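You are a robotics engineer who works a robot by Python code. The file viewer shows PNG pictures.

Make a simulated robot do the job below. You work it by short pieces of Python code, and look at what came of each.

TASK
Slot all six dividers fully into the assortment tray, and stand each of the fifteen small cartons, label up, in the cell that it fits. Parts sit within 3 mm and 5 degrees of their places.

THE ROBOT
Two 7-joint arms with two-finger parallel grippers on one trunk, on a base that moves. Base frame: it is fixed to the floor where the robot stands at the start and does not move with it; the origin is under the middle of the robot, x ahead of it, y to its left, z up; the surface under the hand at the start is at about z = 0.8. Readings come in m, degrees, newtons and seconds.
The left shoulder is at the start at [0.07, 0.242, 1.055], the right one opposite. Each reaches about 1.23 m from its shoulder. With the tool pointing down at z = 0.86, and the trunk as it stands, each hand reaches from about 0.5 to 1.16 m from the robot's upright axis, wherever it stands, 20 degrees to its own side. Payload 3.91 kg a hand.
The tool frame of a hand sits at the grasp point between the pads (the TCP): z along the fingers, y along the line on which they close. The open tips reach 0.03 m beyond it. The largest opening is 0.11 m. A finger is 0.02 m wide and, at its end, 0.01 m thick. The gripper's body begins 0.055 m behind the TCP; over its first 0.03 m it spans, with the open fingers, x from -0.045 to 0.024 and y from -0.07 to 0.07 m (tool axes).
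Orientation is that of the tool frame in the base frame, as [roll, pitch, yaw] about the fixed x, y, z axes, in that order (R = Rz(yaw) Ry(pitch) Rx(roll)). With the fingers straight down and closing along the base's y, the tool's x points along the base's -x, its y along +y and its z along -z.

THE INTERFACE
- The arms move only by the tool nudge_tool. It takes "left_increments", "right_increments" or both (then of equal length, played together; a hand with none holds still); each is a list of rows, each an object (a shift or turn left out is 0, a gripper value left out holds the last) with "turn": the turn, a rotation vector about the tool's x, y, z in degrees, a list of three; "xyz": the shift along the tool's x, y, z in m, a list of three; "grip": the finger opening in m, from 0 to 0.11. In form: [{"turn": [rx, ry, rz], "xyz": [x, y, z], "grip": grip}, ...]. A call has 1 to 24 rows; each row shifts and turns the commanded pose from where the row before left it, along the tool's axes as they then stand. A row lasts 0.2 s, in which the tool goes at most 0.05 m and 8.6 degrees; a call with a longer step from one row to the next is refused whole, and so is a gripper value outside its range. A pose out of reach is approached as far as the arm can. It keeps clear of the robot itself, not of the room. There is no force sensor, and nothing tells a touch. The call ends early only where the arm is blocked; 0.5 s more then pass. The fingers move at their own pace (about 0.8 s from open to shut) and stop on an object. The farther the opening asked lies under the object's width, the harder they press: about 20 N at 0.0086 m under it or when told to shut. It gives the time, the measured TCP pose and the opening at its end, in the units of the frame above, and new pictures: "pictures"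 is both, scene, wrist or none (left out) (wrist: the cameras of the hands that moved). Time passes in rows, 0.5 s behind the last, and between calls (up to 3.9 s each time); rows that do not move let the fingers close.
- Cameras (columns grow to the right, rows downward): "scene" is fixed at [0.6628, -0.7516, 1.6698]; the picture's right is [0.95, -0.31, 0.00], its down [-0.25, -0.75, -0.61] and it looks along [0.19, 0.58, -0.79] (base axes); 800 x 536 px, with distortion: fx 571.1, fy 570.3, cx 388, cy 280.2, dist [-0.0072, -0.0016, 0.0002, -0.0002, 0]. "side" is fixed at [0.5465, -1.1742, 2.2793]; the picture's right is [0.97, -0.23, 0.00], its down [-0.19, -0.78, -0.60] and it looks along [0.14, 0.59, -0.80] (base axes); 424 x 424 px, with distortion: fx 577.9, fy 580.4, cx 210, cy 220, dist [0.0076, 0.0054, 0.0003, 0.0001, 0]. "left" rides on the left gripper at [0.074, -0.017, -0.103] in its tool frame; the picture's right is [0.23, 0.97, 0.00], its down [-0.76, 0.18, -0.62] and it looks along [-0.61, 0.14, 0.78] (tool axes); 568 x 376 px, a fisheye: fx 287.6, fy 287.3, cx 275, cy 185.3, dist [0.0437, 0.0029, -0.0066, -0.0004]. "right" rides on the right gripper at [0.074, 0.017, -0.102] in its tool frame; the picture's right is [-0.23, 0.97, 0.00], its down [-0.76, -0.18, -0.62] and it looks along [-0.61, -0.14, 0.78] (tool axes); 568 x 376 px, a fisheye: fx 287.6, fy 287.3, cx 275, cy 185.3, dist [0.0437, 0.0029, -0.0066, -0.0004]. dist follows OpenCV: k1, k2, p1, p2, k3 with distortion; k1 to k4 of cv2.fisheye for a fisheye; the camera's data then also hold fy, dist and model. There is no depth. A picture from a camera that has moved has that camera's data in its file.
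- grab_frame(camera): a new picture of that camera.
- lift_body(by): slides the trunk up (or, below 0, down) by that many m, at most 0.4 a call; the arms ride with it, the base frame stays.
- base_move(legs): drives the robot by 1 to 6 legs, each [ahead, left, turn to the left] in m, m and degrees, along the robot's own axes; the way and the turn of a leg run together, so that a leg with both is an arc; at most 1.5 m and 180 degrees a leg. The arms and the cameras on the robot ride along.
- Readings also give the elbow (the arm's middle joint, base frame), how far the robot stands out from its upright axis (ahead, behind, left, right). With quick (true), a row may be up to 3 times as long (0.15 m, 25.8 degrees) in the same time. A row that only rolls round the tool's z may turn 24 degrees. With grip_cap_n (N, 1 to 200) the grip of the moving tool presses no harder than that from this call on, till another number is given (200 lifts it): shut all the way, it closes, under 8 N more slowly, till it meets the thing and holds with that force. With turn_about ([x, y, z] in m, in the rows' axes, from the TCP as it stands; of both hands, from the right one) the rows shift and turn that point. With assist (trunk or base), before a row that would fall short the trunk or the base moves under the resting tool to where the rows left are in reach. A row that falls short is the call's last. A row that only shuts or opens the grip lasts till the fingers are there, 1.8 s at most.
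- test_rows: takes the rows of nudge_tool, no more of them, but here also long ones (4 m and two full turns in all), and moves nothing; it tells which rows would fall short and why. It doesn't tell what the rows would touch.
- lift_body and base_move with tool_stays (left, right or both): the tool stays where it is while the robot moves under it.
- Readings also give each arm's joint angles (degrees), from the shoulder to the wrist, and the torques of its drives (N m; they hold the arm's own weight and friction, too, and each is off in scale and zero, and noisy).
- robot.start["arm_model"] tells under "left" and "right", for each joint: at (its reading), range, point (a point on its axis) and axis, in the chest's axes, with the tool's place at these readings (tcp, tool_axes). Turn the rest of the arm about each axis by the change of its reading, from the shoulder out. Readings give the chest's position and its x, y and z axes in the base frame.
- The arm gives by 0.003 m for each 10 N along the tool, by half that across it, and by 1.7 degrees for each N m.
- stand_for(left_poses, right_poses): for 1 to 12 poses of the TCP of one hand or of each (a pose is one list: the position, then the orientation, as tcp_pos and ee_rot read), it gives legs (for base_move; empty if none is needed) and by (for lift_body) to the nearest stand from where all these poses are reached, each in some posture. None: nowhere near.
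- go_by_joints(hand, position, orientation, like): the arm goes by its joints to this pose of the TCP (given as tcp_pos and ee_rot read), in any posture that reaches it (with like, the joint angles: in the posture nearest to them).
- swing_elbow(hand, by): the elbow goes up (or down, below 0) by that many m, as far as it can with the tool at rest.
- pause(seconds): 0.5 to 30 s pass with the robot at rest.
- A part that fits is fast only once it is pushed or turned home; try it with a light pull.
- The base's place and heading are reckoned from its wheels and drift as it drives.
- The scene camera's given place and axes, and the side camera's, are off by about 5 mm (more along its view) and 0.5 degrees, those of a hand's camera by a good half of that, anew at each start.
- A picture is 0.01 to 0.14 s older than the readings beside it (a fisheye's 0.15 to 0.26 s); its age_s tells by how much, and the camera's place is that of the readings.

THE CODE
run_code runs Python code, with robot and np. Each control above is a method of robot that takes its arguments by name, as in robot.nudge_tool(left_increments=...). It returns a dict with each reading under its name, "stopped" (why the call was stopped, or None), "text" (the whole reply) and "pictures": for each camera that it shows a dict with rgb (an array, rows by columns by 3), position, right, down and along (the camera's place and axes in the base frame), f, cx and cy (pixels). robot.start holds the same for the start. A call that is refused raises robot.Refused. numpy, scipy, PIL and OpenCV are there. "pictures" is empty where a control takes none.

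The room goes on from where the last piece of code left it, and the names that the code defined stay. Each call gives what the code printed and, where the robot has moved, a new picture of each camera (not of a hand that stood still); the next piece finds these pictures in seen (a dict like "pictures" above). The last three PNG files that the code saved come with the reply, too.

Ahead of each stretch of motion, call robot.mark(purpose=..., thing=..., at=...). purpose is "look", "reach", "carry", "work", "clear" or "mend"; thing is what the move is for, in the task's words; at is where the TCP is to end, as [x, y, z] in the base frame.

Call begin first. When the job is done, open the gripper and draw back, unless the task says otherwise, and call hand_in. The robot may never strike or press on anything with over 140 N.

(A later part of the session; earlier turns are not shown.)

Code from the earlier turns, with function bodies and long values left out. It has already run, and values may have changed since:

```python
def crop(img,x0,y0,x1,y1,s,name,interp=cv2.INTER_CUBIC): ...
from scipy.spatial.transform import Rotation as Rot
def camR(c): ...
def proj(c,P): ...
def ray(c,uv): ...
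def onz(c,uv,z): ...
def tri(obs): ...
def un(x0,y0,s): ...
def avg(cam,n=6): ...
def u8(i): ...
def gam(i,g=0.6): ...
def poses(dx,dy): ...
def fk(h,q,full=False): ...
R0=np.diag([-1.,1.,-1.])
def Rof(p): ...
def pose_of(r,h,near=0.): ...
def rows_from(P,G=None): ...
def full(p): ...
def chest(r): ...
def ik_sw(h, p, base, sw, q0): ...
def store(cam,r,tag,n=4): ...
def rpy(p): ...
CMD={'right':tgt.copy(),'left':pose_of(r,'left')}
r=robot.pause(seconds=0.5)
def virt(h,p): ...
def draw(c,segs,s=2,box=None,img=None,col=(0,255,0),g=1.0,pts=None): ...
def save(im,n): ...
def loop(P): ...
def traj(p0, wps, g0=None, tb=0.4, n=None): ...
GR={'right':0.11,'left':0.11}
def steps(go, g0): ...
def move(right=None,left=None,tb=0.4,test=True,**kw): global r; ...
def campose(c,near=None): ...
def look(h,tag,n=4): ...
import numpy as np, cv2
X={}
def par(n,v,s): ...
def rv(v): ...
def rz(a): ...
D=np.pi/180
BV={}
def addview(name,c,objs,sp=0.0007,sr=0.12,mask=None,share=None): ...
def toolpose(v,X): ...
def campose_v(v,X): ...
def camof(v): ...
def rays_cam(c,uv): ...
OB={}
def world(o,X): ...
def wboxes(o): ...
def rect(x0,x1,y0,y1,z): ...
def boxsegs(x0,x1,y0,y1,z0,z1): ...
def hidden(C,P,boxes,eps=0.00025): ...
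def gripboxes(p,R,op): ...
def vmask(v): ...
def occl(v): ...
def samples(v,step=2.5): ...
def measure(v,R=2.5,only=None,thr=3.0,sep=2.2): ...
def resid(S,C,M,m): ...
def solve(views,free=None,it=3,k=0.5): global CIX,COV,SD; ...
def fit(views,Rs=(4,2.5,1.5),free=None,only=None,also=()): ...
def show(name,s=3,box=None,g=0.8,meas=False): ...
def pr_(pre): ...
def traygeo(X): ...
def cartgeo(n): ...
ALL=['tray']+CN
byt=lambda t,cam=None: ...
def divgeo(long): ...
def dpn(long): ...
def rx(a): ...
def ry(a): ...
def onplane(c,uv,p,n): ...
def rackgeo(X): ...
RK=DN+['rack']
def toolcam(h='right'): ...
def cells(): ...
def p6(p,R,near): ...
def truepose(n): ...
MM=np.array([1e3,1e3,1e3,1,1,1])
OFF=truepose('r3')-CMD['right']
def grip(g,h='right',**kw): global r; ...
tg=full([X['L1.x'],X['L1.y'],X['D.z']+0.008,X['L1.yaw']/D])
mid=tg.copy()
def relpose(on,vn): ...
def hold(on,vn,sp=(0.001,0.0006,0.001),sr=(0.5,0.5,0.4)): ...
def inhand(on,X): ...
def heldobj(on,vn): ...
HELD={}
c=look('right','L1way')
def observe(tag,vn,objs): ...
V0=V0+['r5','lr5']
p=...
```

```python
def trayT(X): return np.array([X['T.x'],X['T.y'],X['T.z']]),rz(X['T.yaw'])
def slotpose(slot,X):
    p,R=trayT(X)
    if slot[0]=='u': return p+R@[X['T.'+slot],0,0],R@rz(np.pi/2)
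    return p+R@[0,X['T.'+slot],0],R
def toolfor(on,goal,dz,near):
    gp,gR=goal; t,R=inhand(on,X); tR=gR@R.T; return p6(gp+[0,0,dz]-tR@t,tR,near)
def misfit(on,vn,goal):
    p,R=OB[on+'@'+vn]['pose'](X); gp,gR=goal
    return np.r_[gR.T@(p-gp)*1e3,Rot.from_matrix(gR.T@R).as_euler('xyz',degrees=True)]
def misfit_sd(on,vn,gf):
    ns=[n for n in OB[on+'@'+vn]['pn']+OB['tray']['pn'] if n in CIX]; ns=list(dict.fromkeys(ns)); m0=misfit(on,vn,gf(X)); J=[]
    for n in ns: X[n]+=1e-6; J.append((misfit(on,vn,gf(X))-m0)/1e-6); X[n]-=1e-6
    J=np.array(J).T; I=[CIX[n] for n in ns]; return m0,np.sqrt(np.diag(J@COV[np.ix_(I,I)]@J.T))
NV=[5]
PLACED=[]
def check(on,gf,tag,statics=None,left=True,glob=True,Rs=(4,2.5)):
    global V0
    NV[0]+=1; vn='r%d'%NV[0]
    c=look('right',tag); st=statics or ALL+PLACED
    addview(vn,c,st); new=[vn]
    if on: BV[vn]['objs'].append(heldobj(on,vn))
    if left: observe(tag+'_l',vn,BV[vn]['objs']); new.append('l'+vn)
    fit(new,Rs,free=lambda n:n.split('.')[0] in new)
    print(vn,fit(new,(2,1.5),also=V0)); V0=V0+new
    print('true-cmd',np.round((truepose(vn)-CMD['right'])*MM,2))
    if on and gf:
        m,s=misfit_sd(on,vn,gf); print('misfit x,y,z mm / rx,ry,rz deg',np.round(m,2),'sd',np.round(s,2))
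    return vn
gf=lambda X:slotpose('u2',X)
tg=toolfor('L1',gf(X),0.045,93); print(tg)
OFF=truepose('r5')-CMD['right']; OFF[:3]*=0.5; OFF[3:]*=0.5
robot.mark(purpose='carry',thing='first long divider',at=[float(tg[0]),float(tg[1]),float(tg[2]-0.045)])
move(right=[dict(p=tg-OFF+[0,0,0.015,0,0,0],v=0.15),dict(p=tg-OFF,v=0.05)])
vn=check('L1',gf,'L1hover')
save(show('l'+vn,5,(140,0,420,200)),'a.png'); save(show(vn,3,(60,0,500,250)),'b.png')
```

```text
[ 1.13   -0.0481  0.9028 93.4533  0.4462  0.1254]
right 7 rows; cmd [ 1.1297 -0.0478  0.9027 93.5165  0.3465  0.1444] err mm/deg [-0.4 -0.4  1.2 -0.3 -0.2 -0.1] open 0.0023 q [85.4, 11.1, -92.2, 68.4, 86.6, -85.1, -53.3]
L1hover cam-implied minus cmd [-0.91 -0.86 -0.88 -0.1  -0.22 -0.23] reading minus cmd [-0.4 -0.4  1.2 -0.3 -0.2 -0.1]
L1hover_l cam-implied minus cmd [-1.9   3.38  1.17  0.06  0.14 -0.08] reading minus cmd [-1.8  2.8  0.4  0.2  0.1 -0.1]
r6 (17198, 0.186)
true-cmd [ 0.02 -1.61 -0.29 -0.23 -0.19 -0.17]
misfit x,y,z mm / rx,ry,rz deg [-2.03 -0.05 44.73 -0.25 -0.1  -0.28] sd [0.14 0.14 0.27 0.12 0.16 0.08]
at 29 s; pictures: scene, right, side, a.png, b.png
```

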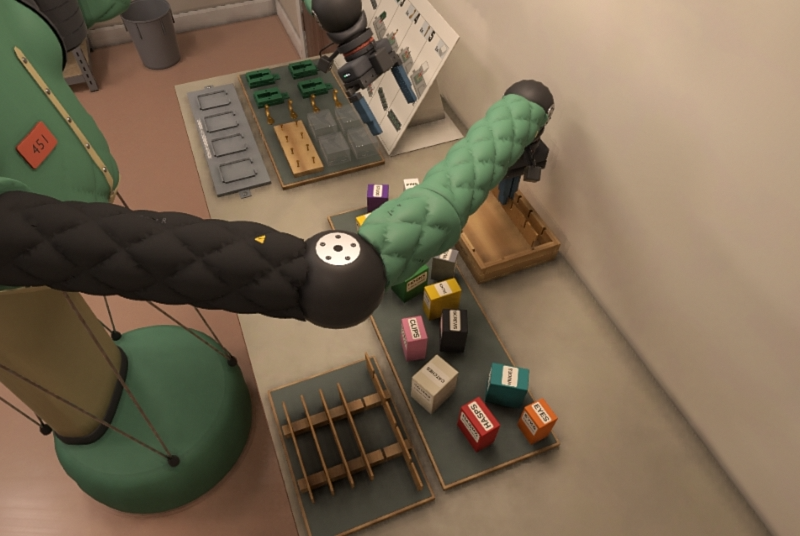

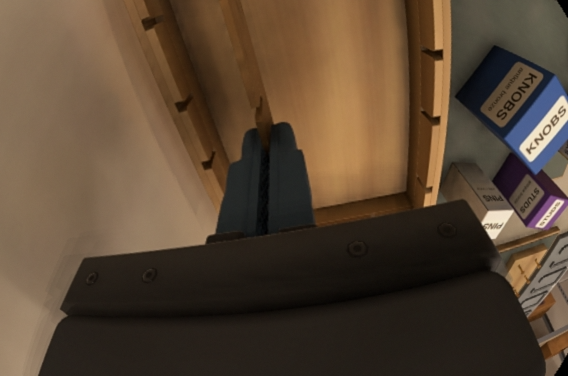

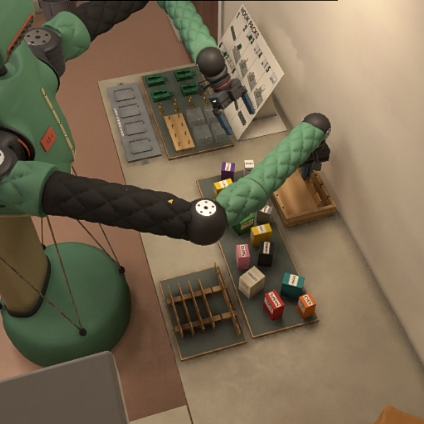

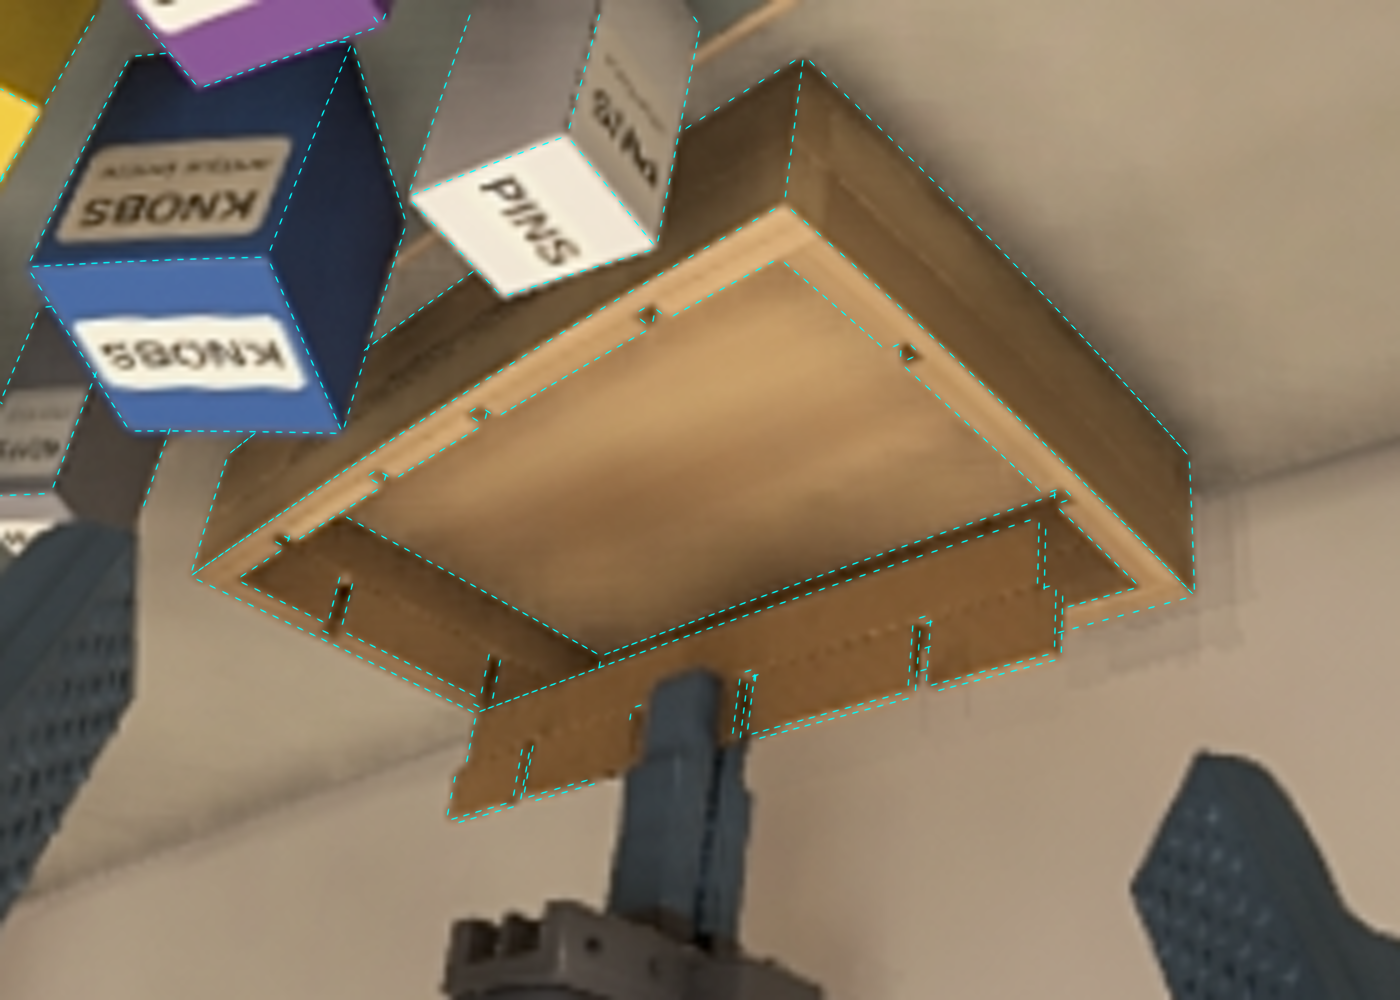

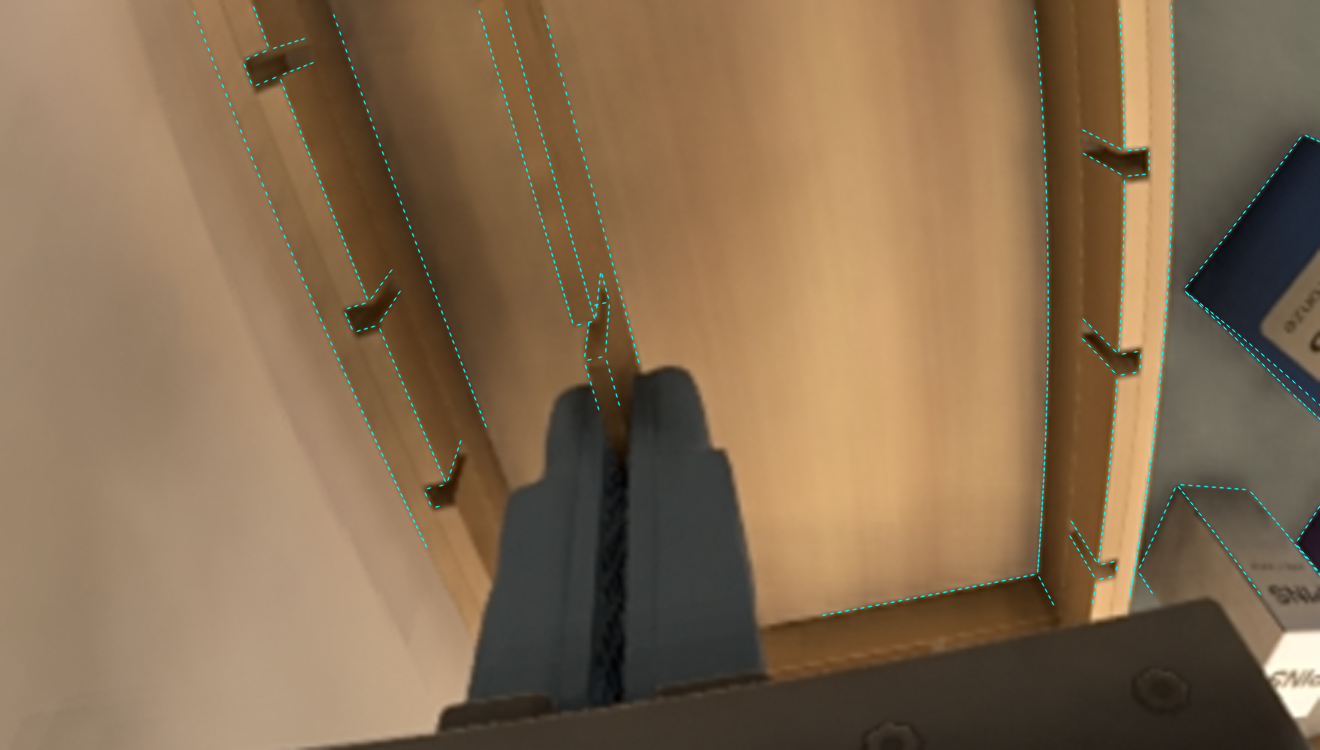

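```python
def aim(on,vn,gf,dz):
    return toolfor(on,gf(X),dz,CMD['right'][3])-(truepose(vn)-BV[vn]['c']['cmd'])
move(right=[dict(p=aim('L1',vn,gf,0.043),t=0.3),dict(p=aim('L1',vn,gf,0.024),v=0.04)])
vn=check('L1',gf,'L1tabs')
save(show('l'+vn,5,(140,0,420,200)),'a.png'); crop(gam(BV['l'+vn]['c']['rgb'],0.8),190,70,390,180,7,'b.png')
```

```text
right 6 rows; cmd [ 1.1296 -0.0458  0.882  93.7926  0.5951  0.2405] err mm/deg [ 1.9 -2.  -1.1 -0.1 -0.4 -0. ] open 0.0023 q [84.2, 10.6, -92.5, 67.6, 85.7, -84.4, -54.0]
L1tabs cam-implied minus cmd [ 0.49 -0.91  0.88 -0.03 -0.29 -0.07] reading minus cmd [ 1.9 -2.  -1.1 -0.1 -0.4 -0. ]
L1tabs_l cam-implied minus cmd [-2.01  3.08  1.25  0.04  0.16 -0.07] reading minus cmd [-1.8  2.5  0.4  0.2  0.2 -0.1]
r7 (19210, 0.185)
true-cmd [ 0.34 -0.76 -0.51 -0.13 -0.24 -0.04]
misfit x,y,z mm / rx,ry,rz deg [ 1.12 -0.1  23.74 -0.03  0.11  0.04] sd [0.13 0.13 0.26 0.11 0.15 0.07]
at 31 s; pictures: scene, right, side, a.png, b.png
```

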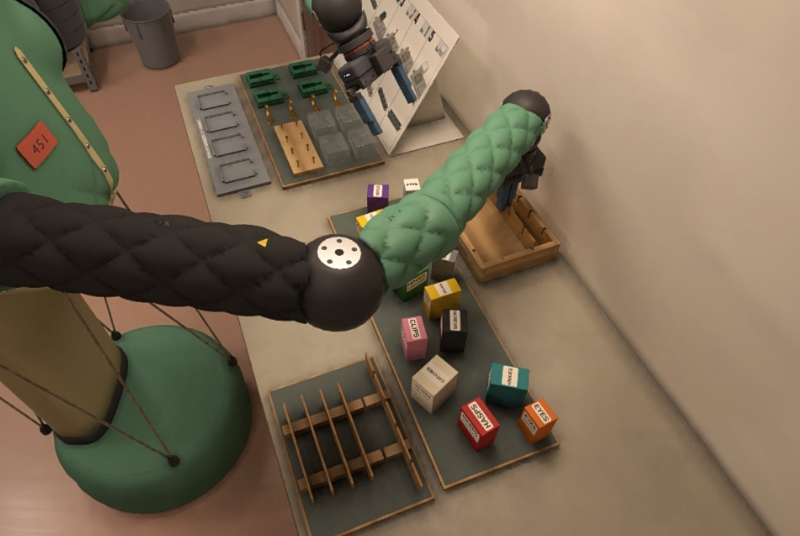

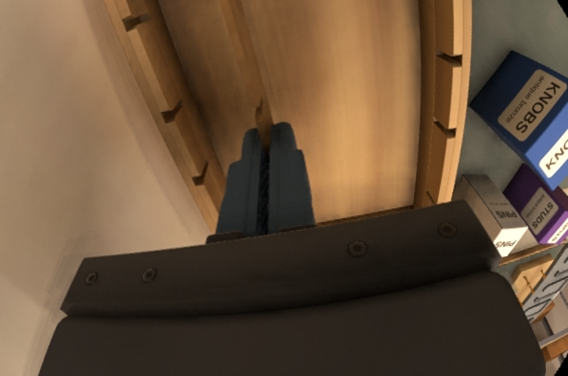

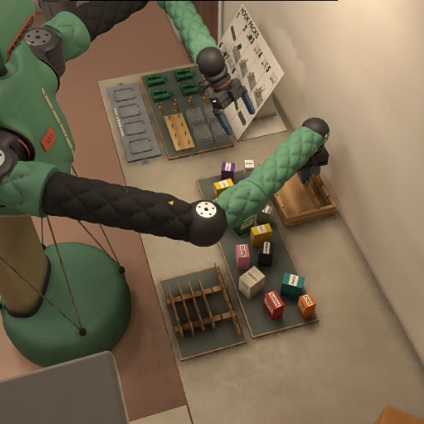

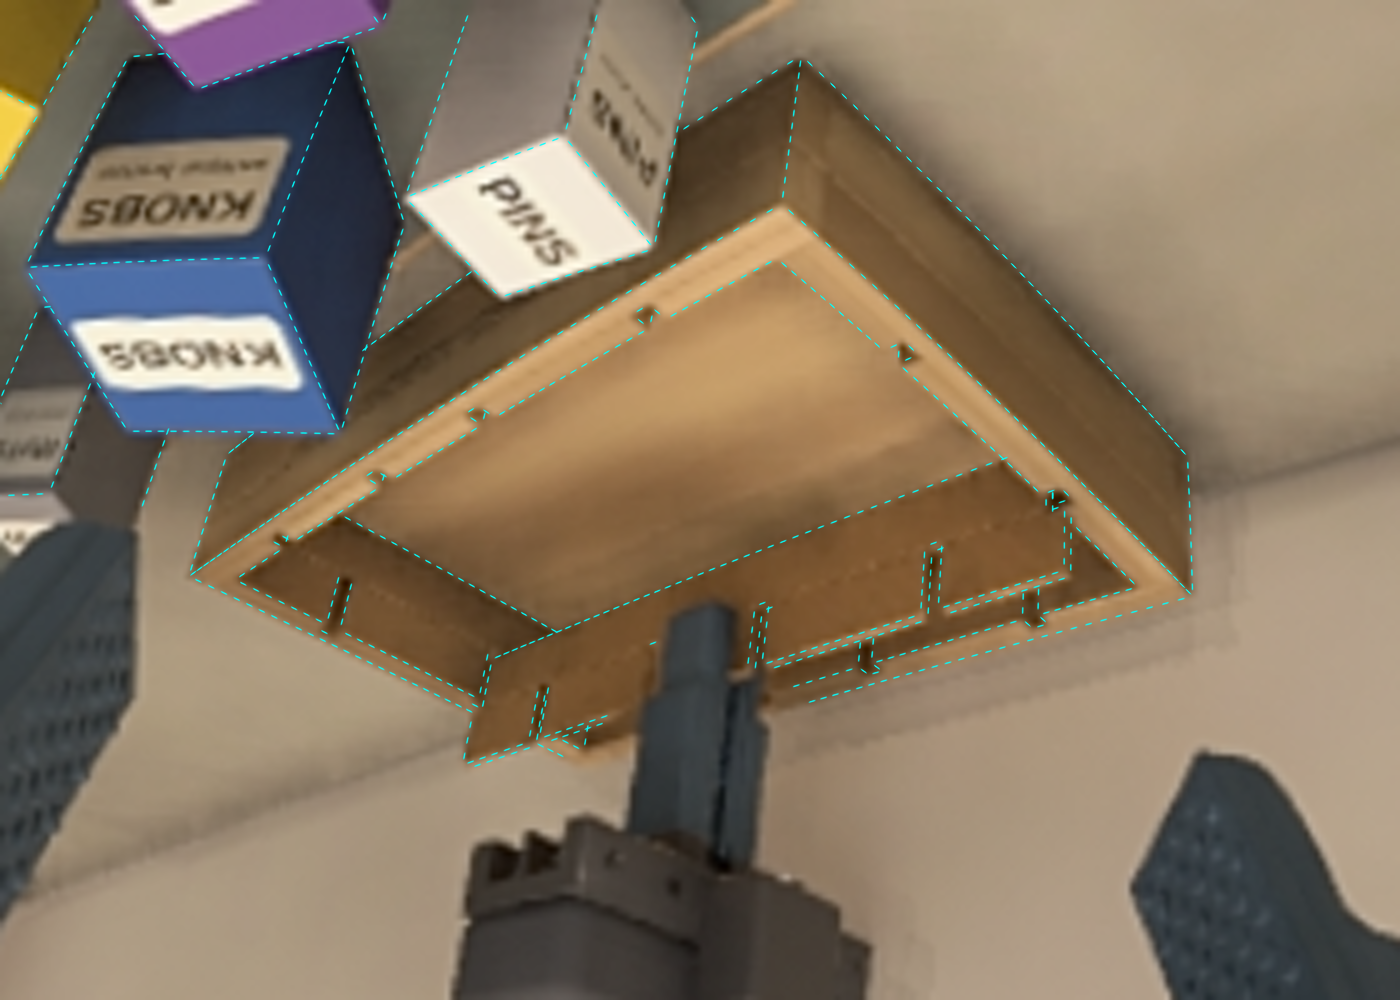

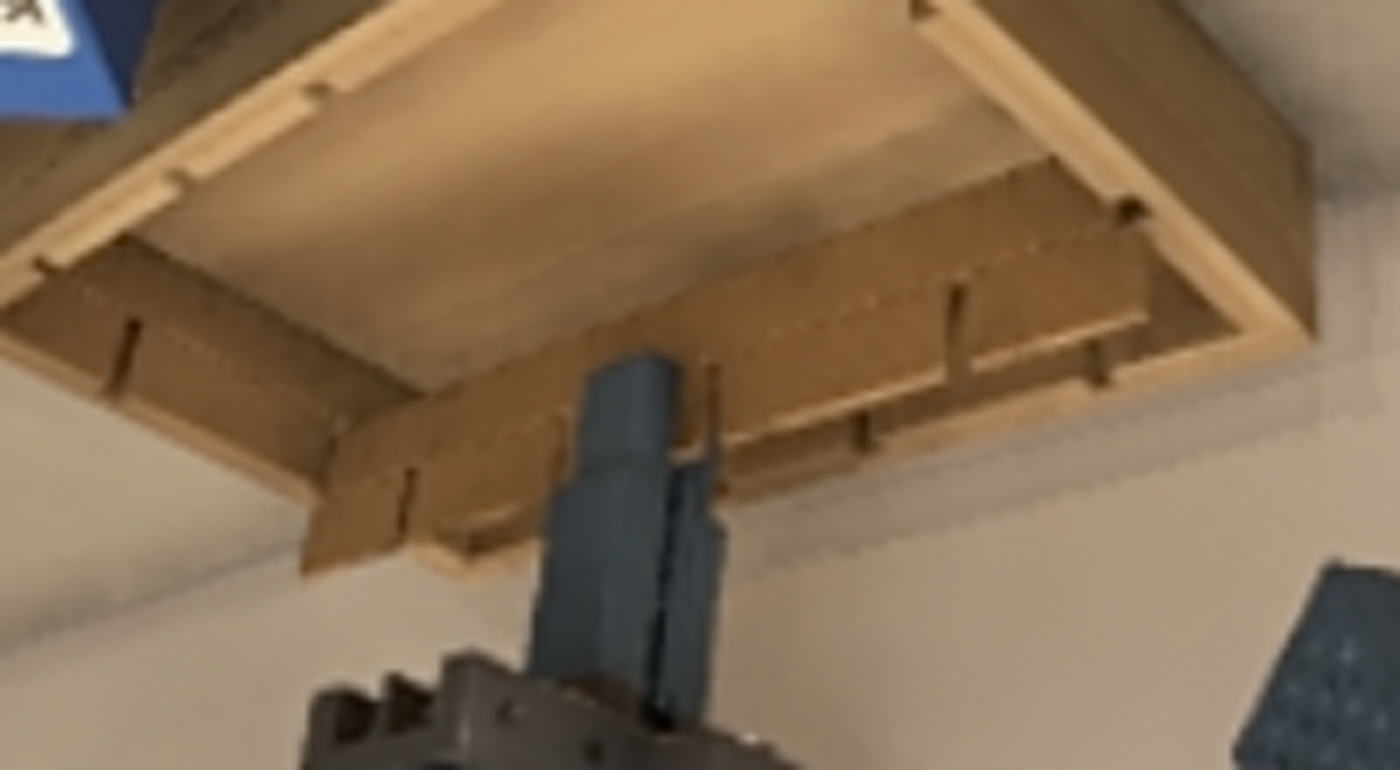

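```python
a1=aim('L1',vn,gf,0.0225); a2=aim('L1',vn,gf,0.0155)
a1[3:]=CMD['right'][3:]; a2[3:]=CMD['right'][3:]
print(r['right_joint torques'])
move(right=[dict(p=a1,t=0.2),dict(p=a2,v=0.02)])
print(r['right_joint torques'])
vn=check('L1',gf,'L1in')
crop(gam(BV['l'+vn]['c']['rgb'],0.8),190,70,390,180,7,'b.png')
```

```text
[56.74, -1.18, 18.03, 0.45, 0.0, 0.3, 0.11]
right 5 rows; cmd [ 1.1296 -0.0469  0.8738 93.7926  0.5951  0.2405] err mm/deg [ 0.7 -0.3  0.8 -0.1 -0.5  0.1] open 0.0023 q [83.8, 10.6, -92.6, 67.6, 85.3, -84.0, -54.0]
[54.73, -1.79, 16.71, 0.37, 0.23, -0.06, -0.09]
L1in cam-implied minus cmd [-0.67 -0.54  0.77 -0.07 -0.32 -0.03] reading minus cmd [ 0.7 -0.3  0.8 -0.1 -0.5  0.1]
L1in_l cam-implied minus cmd [-1.73  3.16  1.04  0.05  0.14 -0.06] reading minus cmd [-1.6  2.6  0.2  0.2  0.1 -0.1]
r8 (21170, 0.184)
true-cmd [ 0.57 -0.83  1.5  -0.   -0.18 -0.01]
misfit x,y,z mm / rx,ry,rz deg [-0.22 -0.34 17.62  0.08  0.13  0.14] sd [0.12 0.12 0.24 0.1  0.14 0.07]
at 32 s; pictures: scene, right, side, b.png
```

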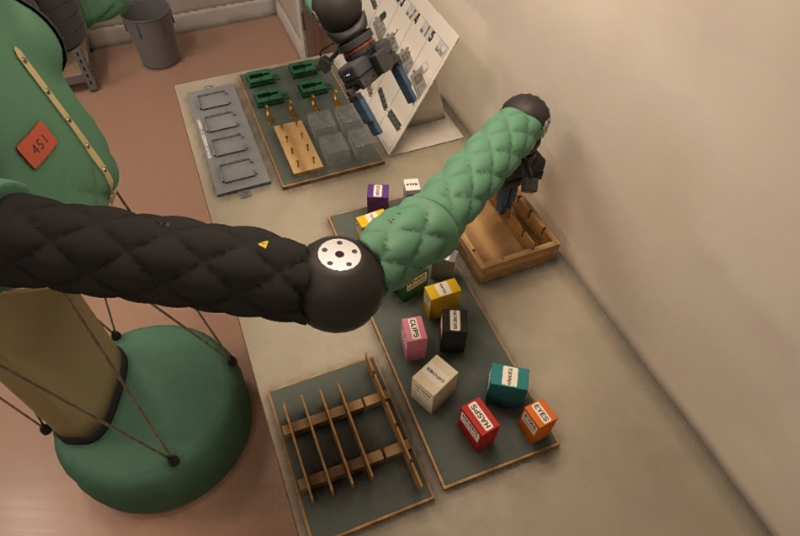

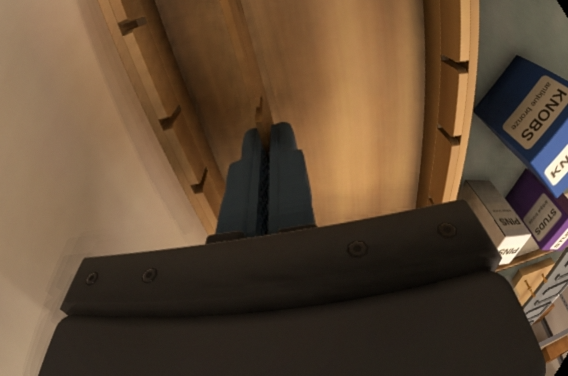

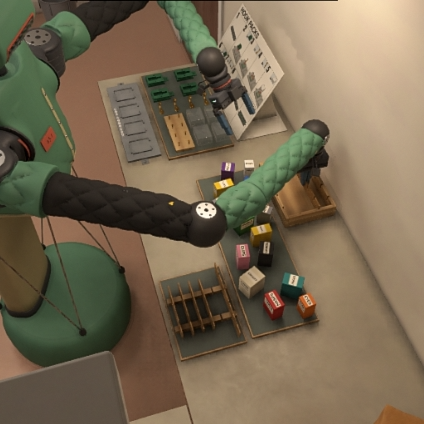

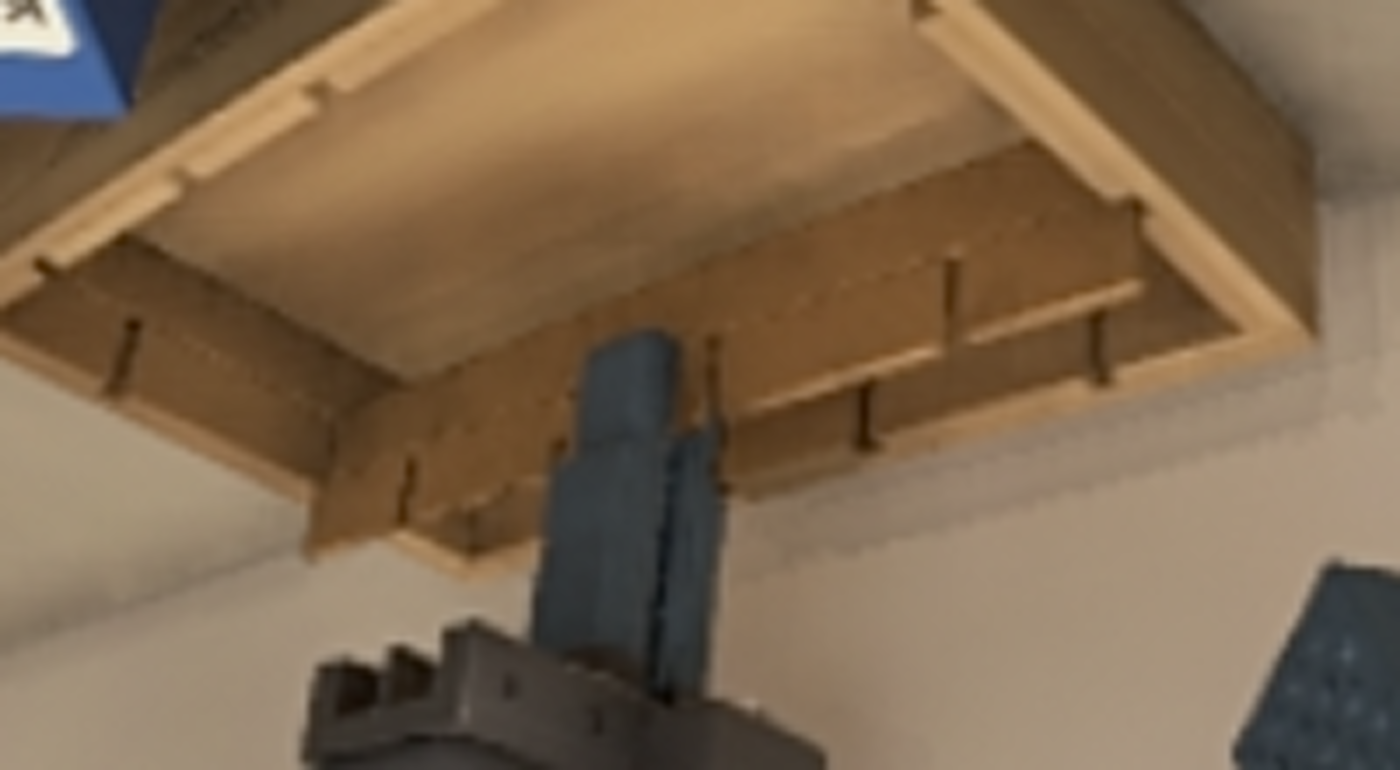

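```python
a2=aim('L1',vn,gf,0.009); a2[2]=CMD['right'][2]-0.007; a2[4:]=CMD['right'][4:]; a2[:2]=(a2[:2]+CMD['right'][:2])/2; a2[3]=(a2[3]+CMD['right'][3])/2
move(right=[dict(p=a2,v=0.02)])
print(r['right_joint torques'])
vn=check('L1',gf,'L1in2')
crop(gam(BV['l'+vn]['c']['rgb'],0.8),190,70,390,180,7,'b.png')
```

```text
right 4 rows; cmd [ 1.1294 -0.0468  0.8668 93.7215  0.5951  0.2405] err mm/deg [ 0.9 -0.4  0.2 -0.  -0.4 -0. ] open 0.0023 q [83.4, 10.6, -92.7, 67.4, 85.0, -83.7, -54.0]
[54.47, -2.37, 17.67, 0.37, 0.27, -0.18, 0.0]
L1in2 cam-implied minus cmd [-1.54 -0.21  0.69  0.04 -0.49 -0.08] reading minus cmd [ 0.9 -0.4  0.2 -0.  -0.4 -0. ]
L1in2_l cam-implied minus cmd [-1.82  3.17  1.15  0.05  0.15 -0.07] reading minus cmd [-1.6  2.6  0.3  0.2  0.1 -0.1]
r9 (23153, 0.184)
true-cmd [ 0.39 -0.45  0.55 -0.02 -0.37 -0.04]
misfit x,y,z mm / rx,ry,rz deg [ 0.22 -0.18  9.57 -0.09  0.08  0.02] sd [0.11 0.12 0.23 0.09 0.13 0.06]
at 33 s; pictures: scene, right, side, b.png
```

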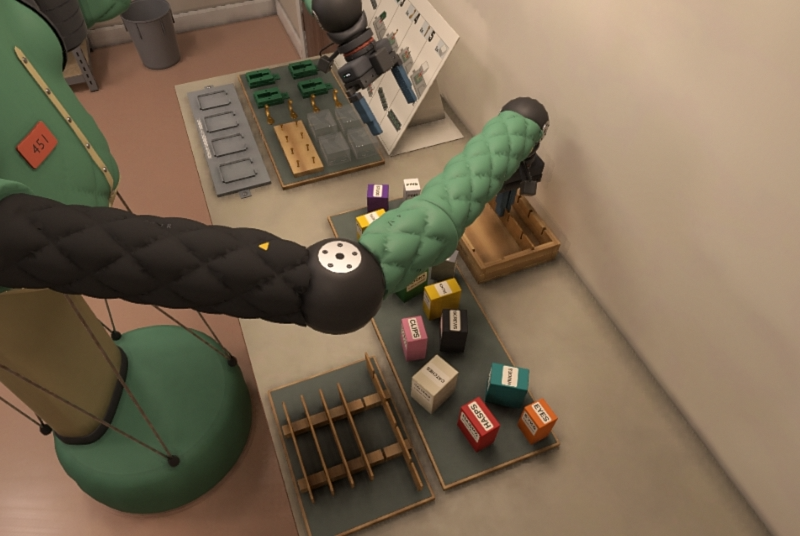

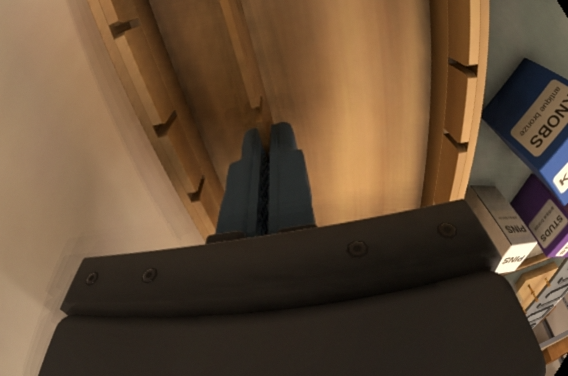

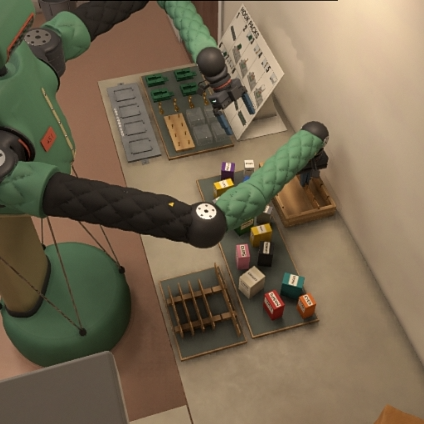

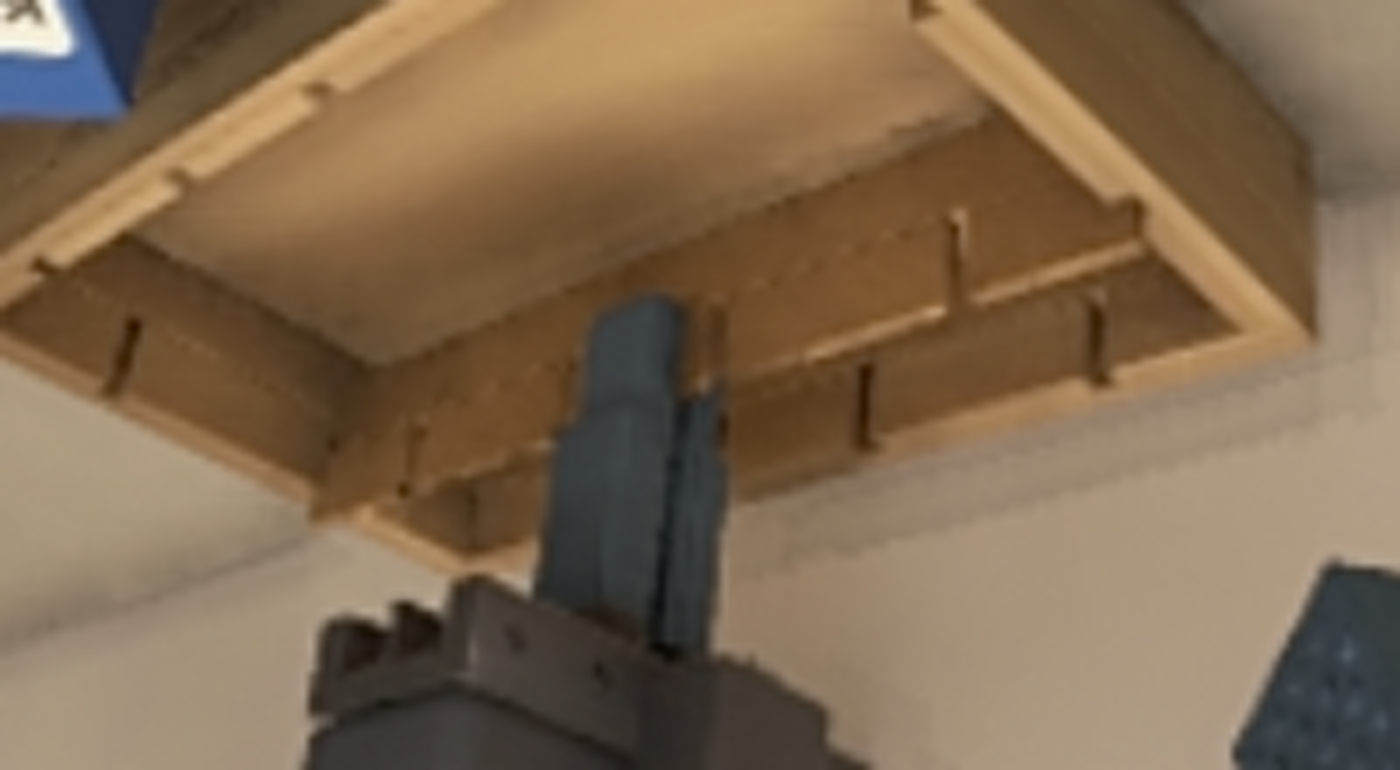

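```python
robot.mark(purpose='work',thing='first long divider',at=[1.13,-0.047,0.857])
move(right=[dict(p=CMD['right']-[0,0,0.012,0,0,0],v=0.025)])
print(r['right_joint torques'])
vn=check('L1',gf,'L1home')
crop(gam(BV['l'+vn]['c']['rgb'],0.8),190,70,390,180,7,'b.png')
```

```text
right 5 rows; cmd [ 1.1294 -0.0468  0.8548 93.7215  0.5951  0.2405] err mm/deg [-0.1 -0.8  3.2 -0.  -0.4 -0. ] open 0.0023 q [82.7, 10.4, -92.7, 67.1, 84.5, -83.2, -54.2]
[48.32, -2.57, 14.57, 0.75, 0.34, -0.06, 0.04]
L1home cam-implied minus cmd [-0.16 -0.8   3.05 -0.04 -0.53 -0.04] reading minus cmd [-0.1 -0.8  3.2 -0.  -0.4 -0. ]
L1home_l cam-implied minus cmd [-1.24  1.92  0.92  0.12  0.12 -0.11] reading minus cmd [-1.7  1.5  1.2  0.2  0.2 -0.1]
r10 (25122, 0.186)
true-cmd [ 0.31 -0.35  3.    0.   -0.32 -0.05]
misfit x,y,z mm / rx,ry,rz deg [ 0.43 -0.19 -0.08 -0.02  0.02  0.03] sd [0.1  0.11 0.22 0.09 0.12 0.06]
at 34 s; pictures: scene, right, side, b.png
```

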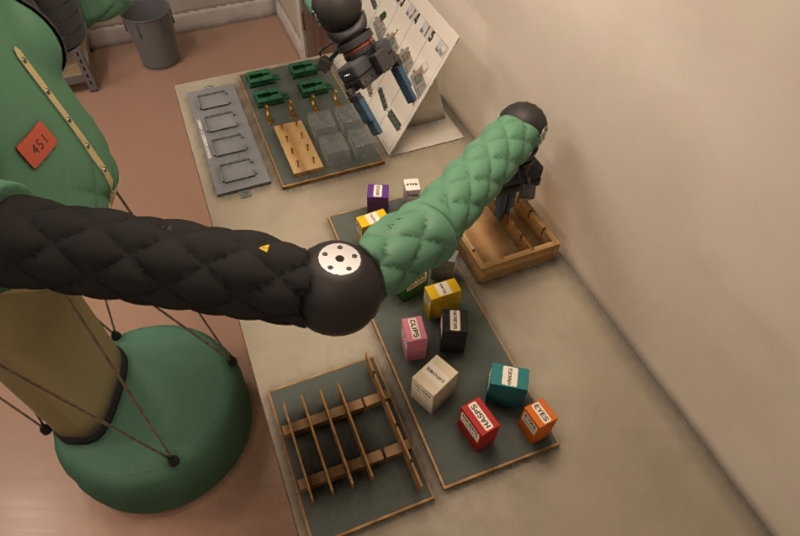

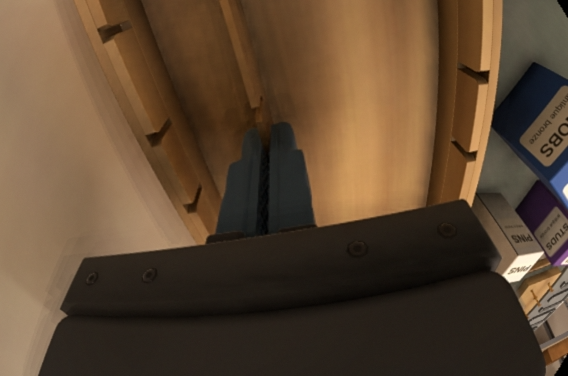

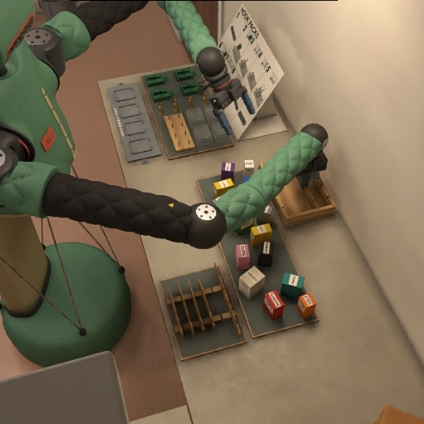

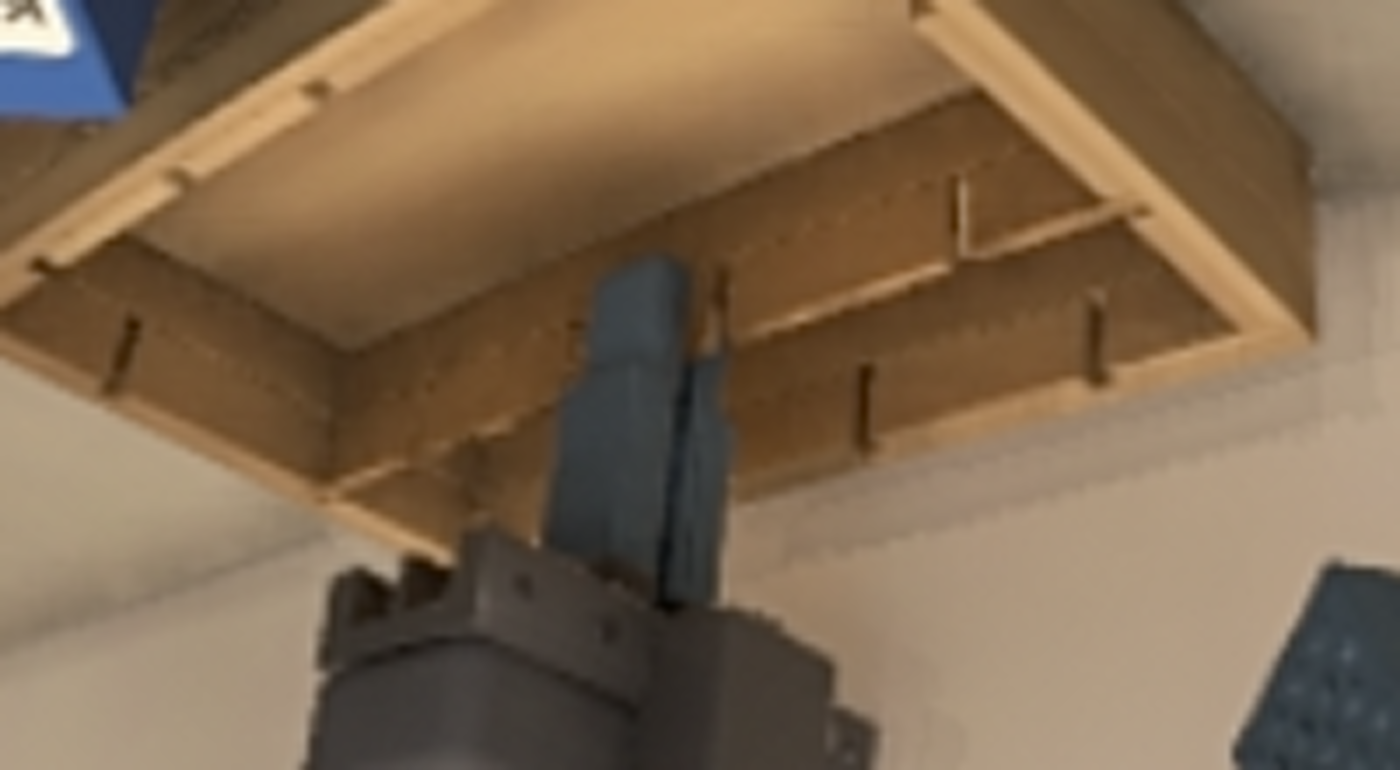

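```python
def placed(on,slot,m):
    n=on+'p'
    pn=[par(n+'.0',m[0]*1e-3,.0007),par(n+'.1',m[1]*1e-3,.0005),par(n+'.2',m[2]*1e-3,.001),par(n+'.3',0,1*D),par(n+'.4',0,0.3*D),par(n+'.5',0,0.2*D)]
    def pose(X):
        p,R=slotpose(slot,X); d=[X[k] for k in pn]; return p+R@d[:3],R@rv(d[3:])
    shape=[k for k in OB[on]['pn'] if k.split('.')[-1] not in('x','y','z','yaw','lean')]
    OB[n]=dict(pn=list(dict.fromkeys(pn+['T.x','T.y','T.z','T.yaw','T.'+slot]+shape)),pose=pose,geo=OB[on]['geo']); PLACED.append(n)
placed('L1','u2',misfit('L1',vn,gf(X))); RK.remove('L1')
def up(p,dz): q=np.array(p,float).copy(); q[2]+=dz; return q
def atz(p,z): q=full(p).copy(); q[2]=z; return q
robot.mark(purpose='clear',thing='first long divider',at=[1.13,-0.047,0.92])
grip(0.018)
p=CMD['right'].copy()
tg=full([X['L2.x'],X['L2.y'],X['D.z']+0.008,X['L2.yaw']/D+180]); OFFr=np.array([0.0003,0.0008,0.0006,0,0.15,-0.25])
robot.mark(purpose='reach',thing='second long divider',at=[float(v) for v in tg[:3]])
g=tg-OFFr
move(right=[dict(p=atz(p,0.895),v=0.15),dict(p=atz(p,0.94)+[-0.03,-0.03,0,0,0,0]),dict(p=atz(g,0.94)+[0.02,0.02,0,0,0,0]),dict(p=atz(g,0.90),v=0.15),dict(p=g,v=0.08)])
vn=check(None,None,'atL2',statics=ALL+RK,left=False)
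tg=full([X['L2.x'],X['L2.y'],X['D.z']+0.008,X['L2.yaw']/D+180]); print((truepose(vn)-tg)*MM)
save(show(vn,3,(60,0,500,250)),'a.png')
```

```text
grip 0.018 -> 0.0184 None
right 18 rows; cmd [ 0.7763 -0.402   0.8596 93.2448 -0.15    0.25  ] err mm/deg [ 0.4 -0.9 -1.1 -0.   0.3 -0.2] open 0.0184 q [81.6, 63.6, -94.1, 114.1, 81.3, -80.8, -59.4]
atL2 cam-implied minus cmd [-0.46  0.63 -0.98 -0.15  0.22 -0.11] reading minus cmd [ 0.4 -0.9 -1.1 -0.   0.3 -0.2]
r11 (26675, 0.186)
true-cmd [-0.03 -1.15 -0.75 -0.07  0.26 -0.19]
[-0.1694 -1.97   -1.5425 -0.0302  0.1138  0.0589]
at 40 s; pictures: scene, right, side, a.png
```

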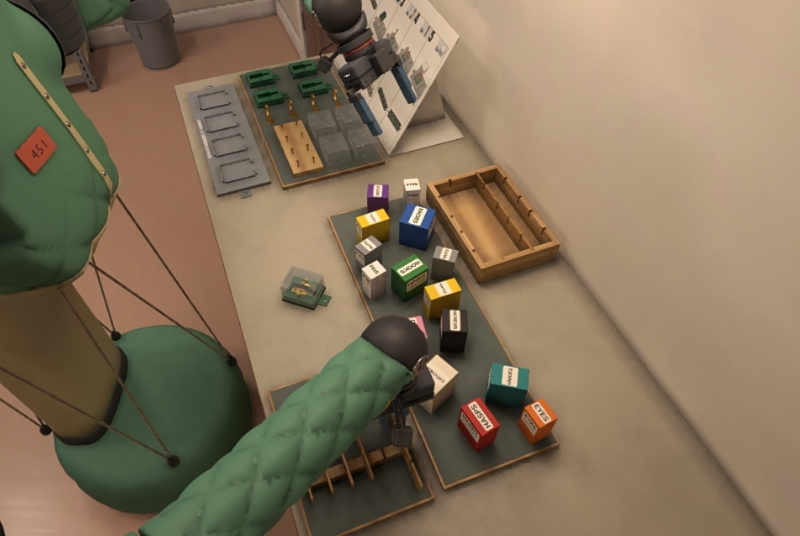

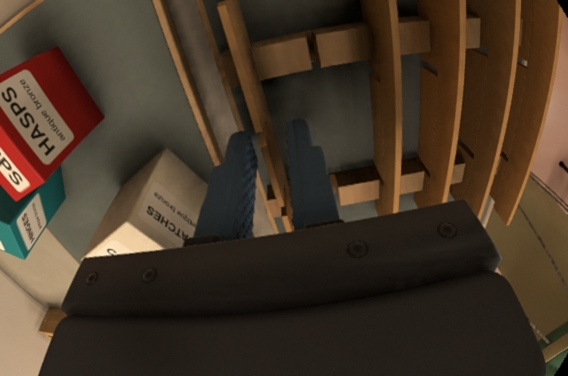

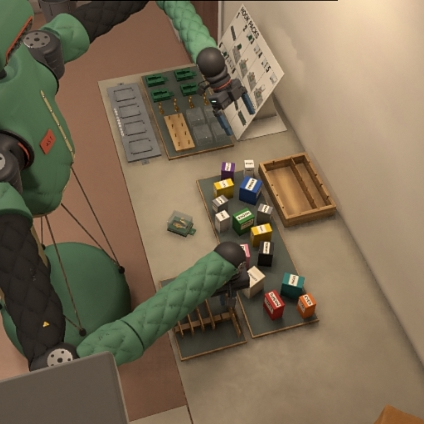

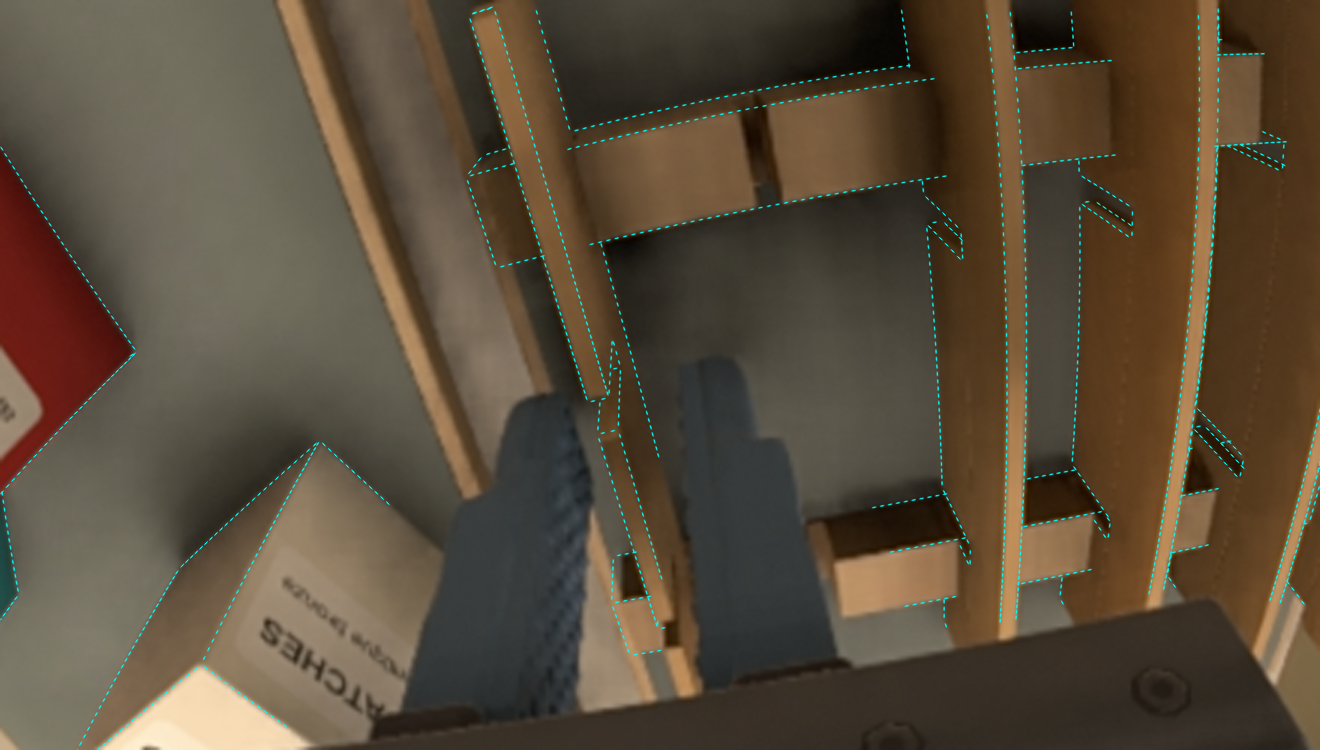

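```python
def take(on):
    global V0
    grip(0.0)
    if on in RK: RK.remove(on)
    NV[0]+=1; vn='r%d'%NV[0]; c=look('right','grip'+on); addview(vn,c,ALL+RK+[on])
    fit([vn],(3,2),free=lambda n:n.split('.')[0]==vn)
    hold(on,vn); BV[vn]['objs']=ALL+RK+[heldobj(on,vn)]
    print(fit([vn],(2,1.5),also=V0)); V0=V0+[vn]; pr_('H'+on)
    return vn
vn=take('L2')
gf=lambda X:slotpose('u1',X)
OFFt=np.array([0.0002,-0.001,0.0002,0.15,0,0])
tg=toolfor('L2',gf(X),0.045,-87); print(tg)
g=tg-OFFt; p=CMD['right'].copy()
robot.mark(purpose='carry',thing='second long divider',at=[float(tg[0]),float(tg[1]),float(tg[2]-0.045)])
a=up(p,0.095); a[3]-=3; b=atz(g,0.955); b[3]+=4
move(right=[dict(p=up(p,0.04),v=0.12),dict(p=a,v=0.2),dict(p=b,w=62),dict(p=up(g,0.02),v=0.15),dict(p=g,v=0.06)],quick=True)
vn=check('L2',gf,'L2hover')
save(show('l'+vn,5,(140,0,420,200)),'a.png'); save(show(vn,3,(60,0,500,250)),'b.png')
```

```text
grip 0.0 -> 0.0024 None
gripL2 cam-implied minus cmd [-0.65 -0.23  0.34 -0.24 -0.   -0.08] reading minus cmd [ 0.1 -1.3  0.1 -0.1  0.  -0. ]
in hand [-0.3394  0.0826  6.4743] [179.8483  -0.1749  -0.0151]
(28205, 0.185)
HL2.0=0.2(0.6) HL2.3=-0.05d HL2.1=0.0(0.3) HL2.4=-0.12d HL2.2=0.2(0.9) HL2.5=-0.09d
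[  1.0654  -0.0517   0.9    -86.5768  -0.2069   0.2988]
right 22 rows; cmd [  1.0652  -0.0507   0.8998 -86.7268  -0.2069   0.2988] err mm/deg [ 1.   0.5 -0.9  0.1  0.   0. ] open 0.0024 q [83.8, 17.0, -89.6, 81.1, 84.2, -87.2, 133.2]
L2hover cam-implied minus cmd [ 0.65  0.13 -0.11  0.22  0.11  0.02] reading minus cmd [ 1.   0.5 -0.9  0.1  0.   0. ]
L2hover_l cam-implied minus cmd [-1.84  1.19  0.77  0.08  0.08 -0.13] reading minus cmd [-1.3  1.8  0.3  0.1  0.1 -0.2]
r13 (30818, 0.191)
true-cmd [ 0.89  0.08 -0.73  0.06 -0.08  0.1 ]
misfit x,y,z mm / rx,ry,rz deg [ 0.72 -0.71 43.74  0.26 -0.28 -0.2 ] sd [0.15 0.1  0.33 0.1  0.22 0.06]
at 45 s; pictures: scene, right, side, a.png, b.png
```

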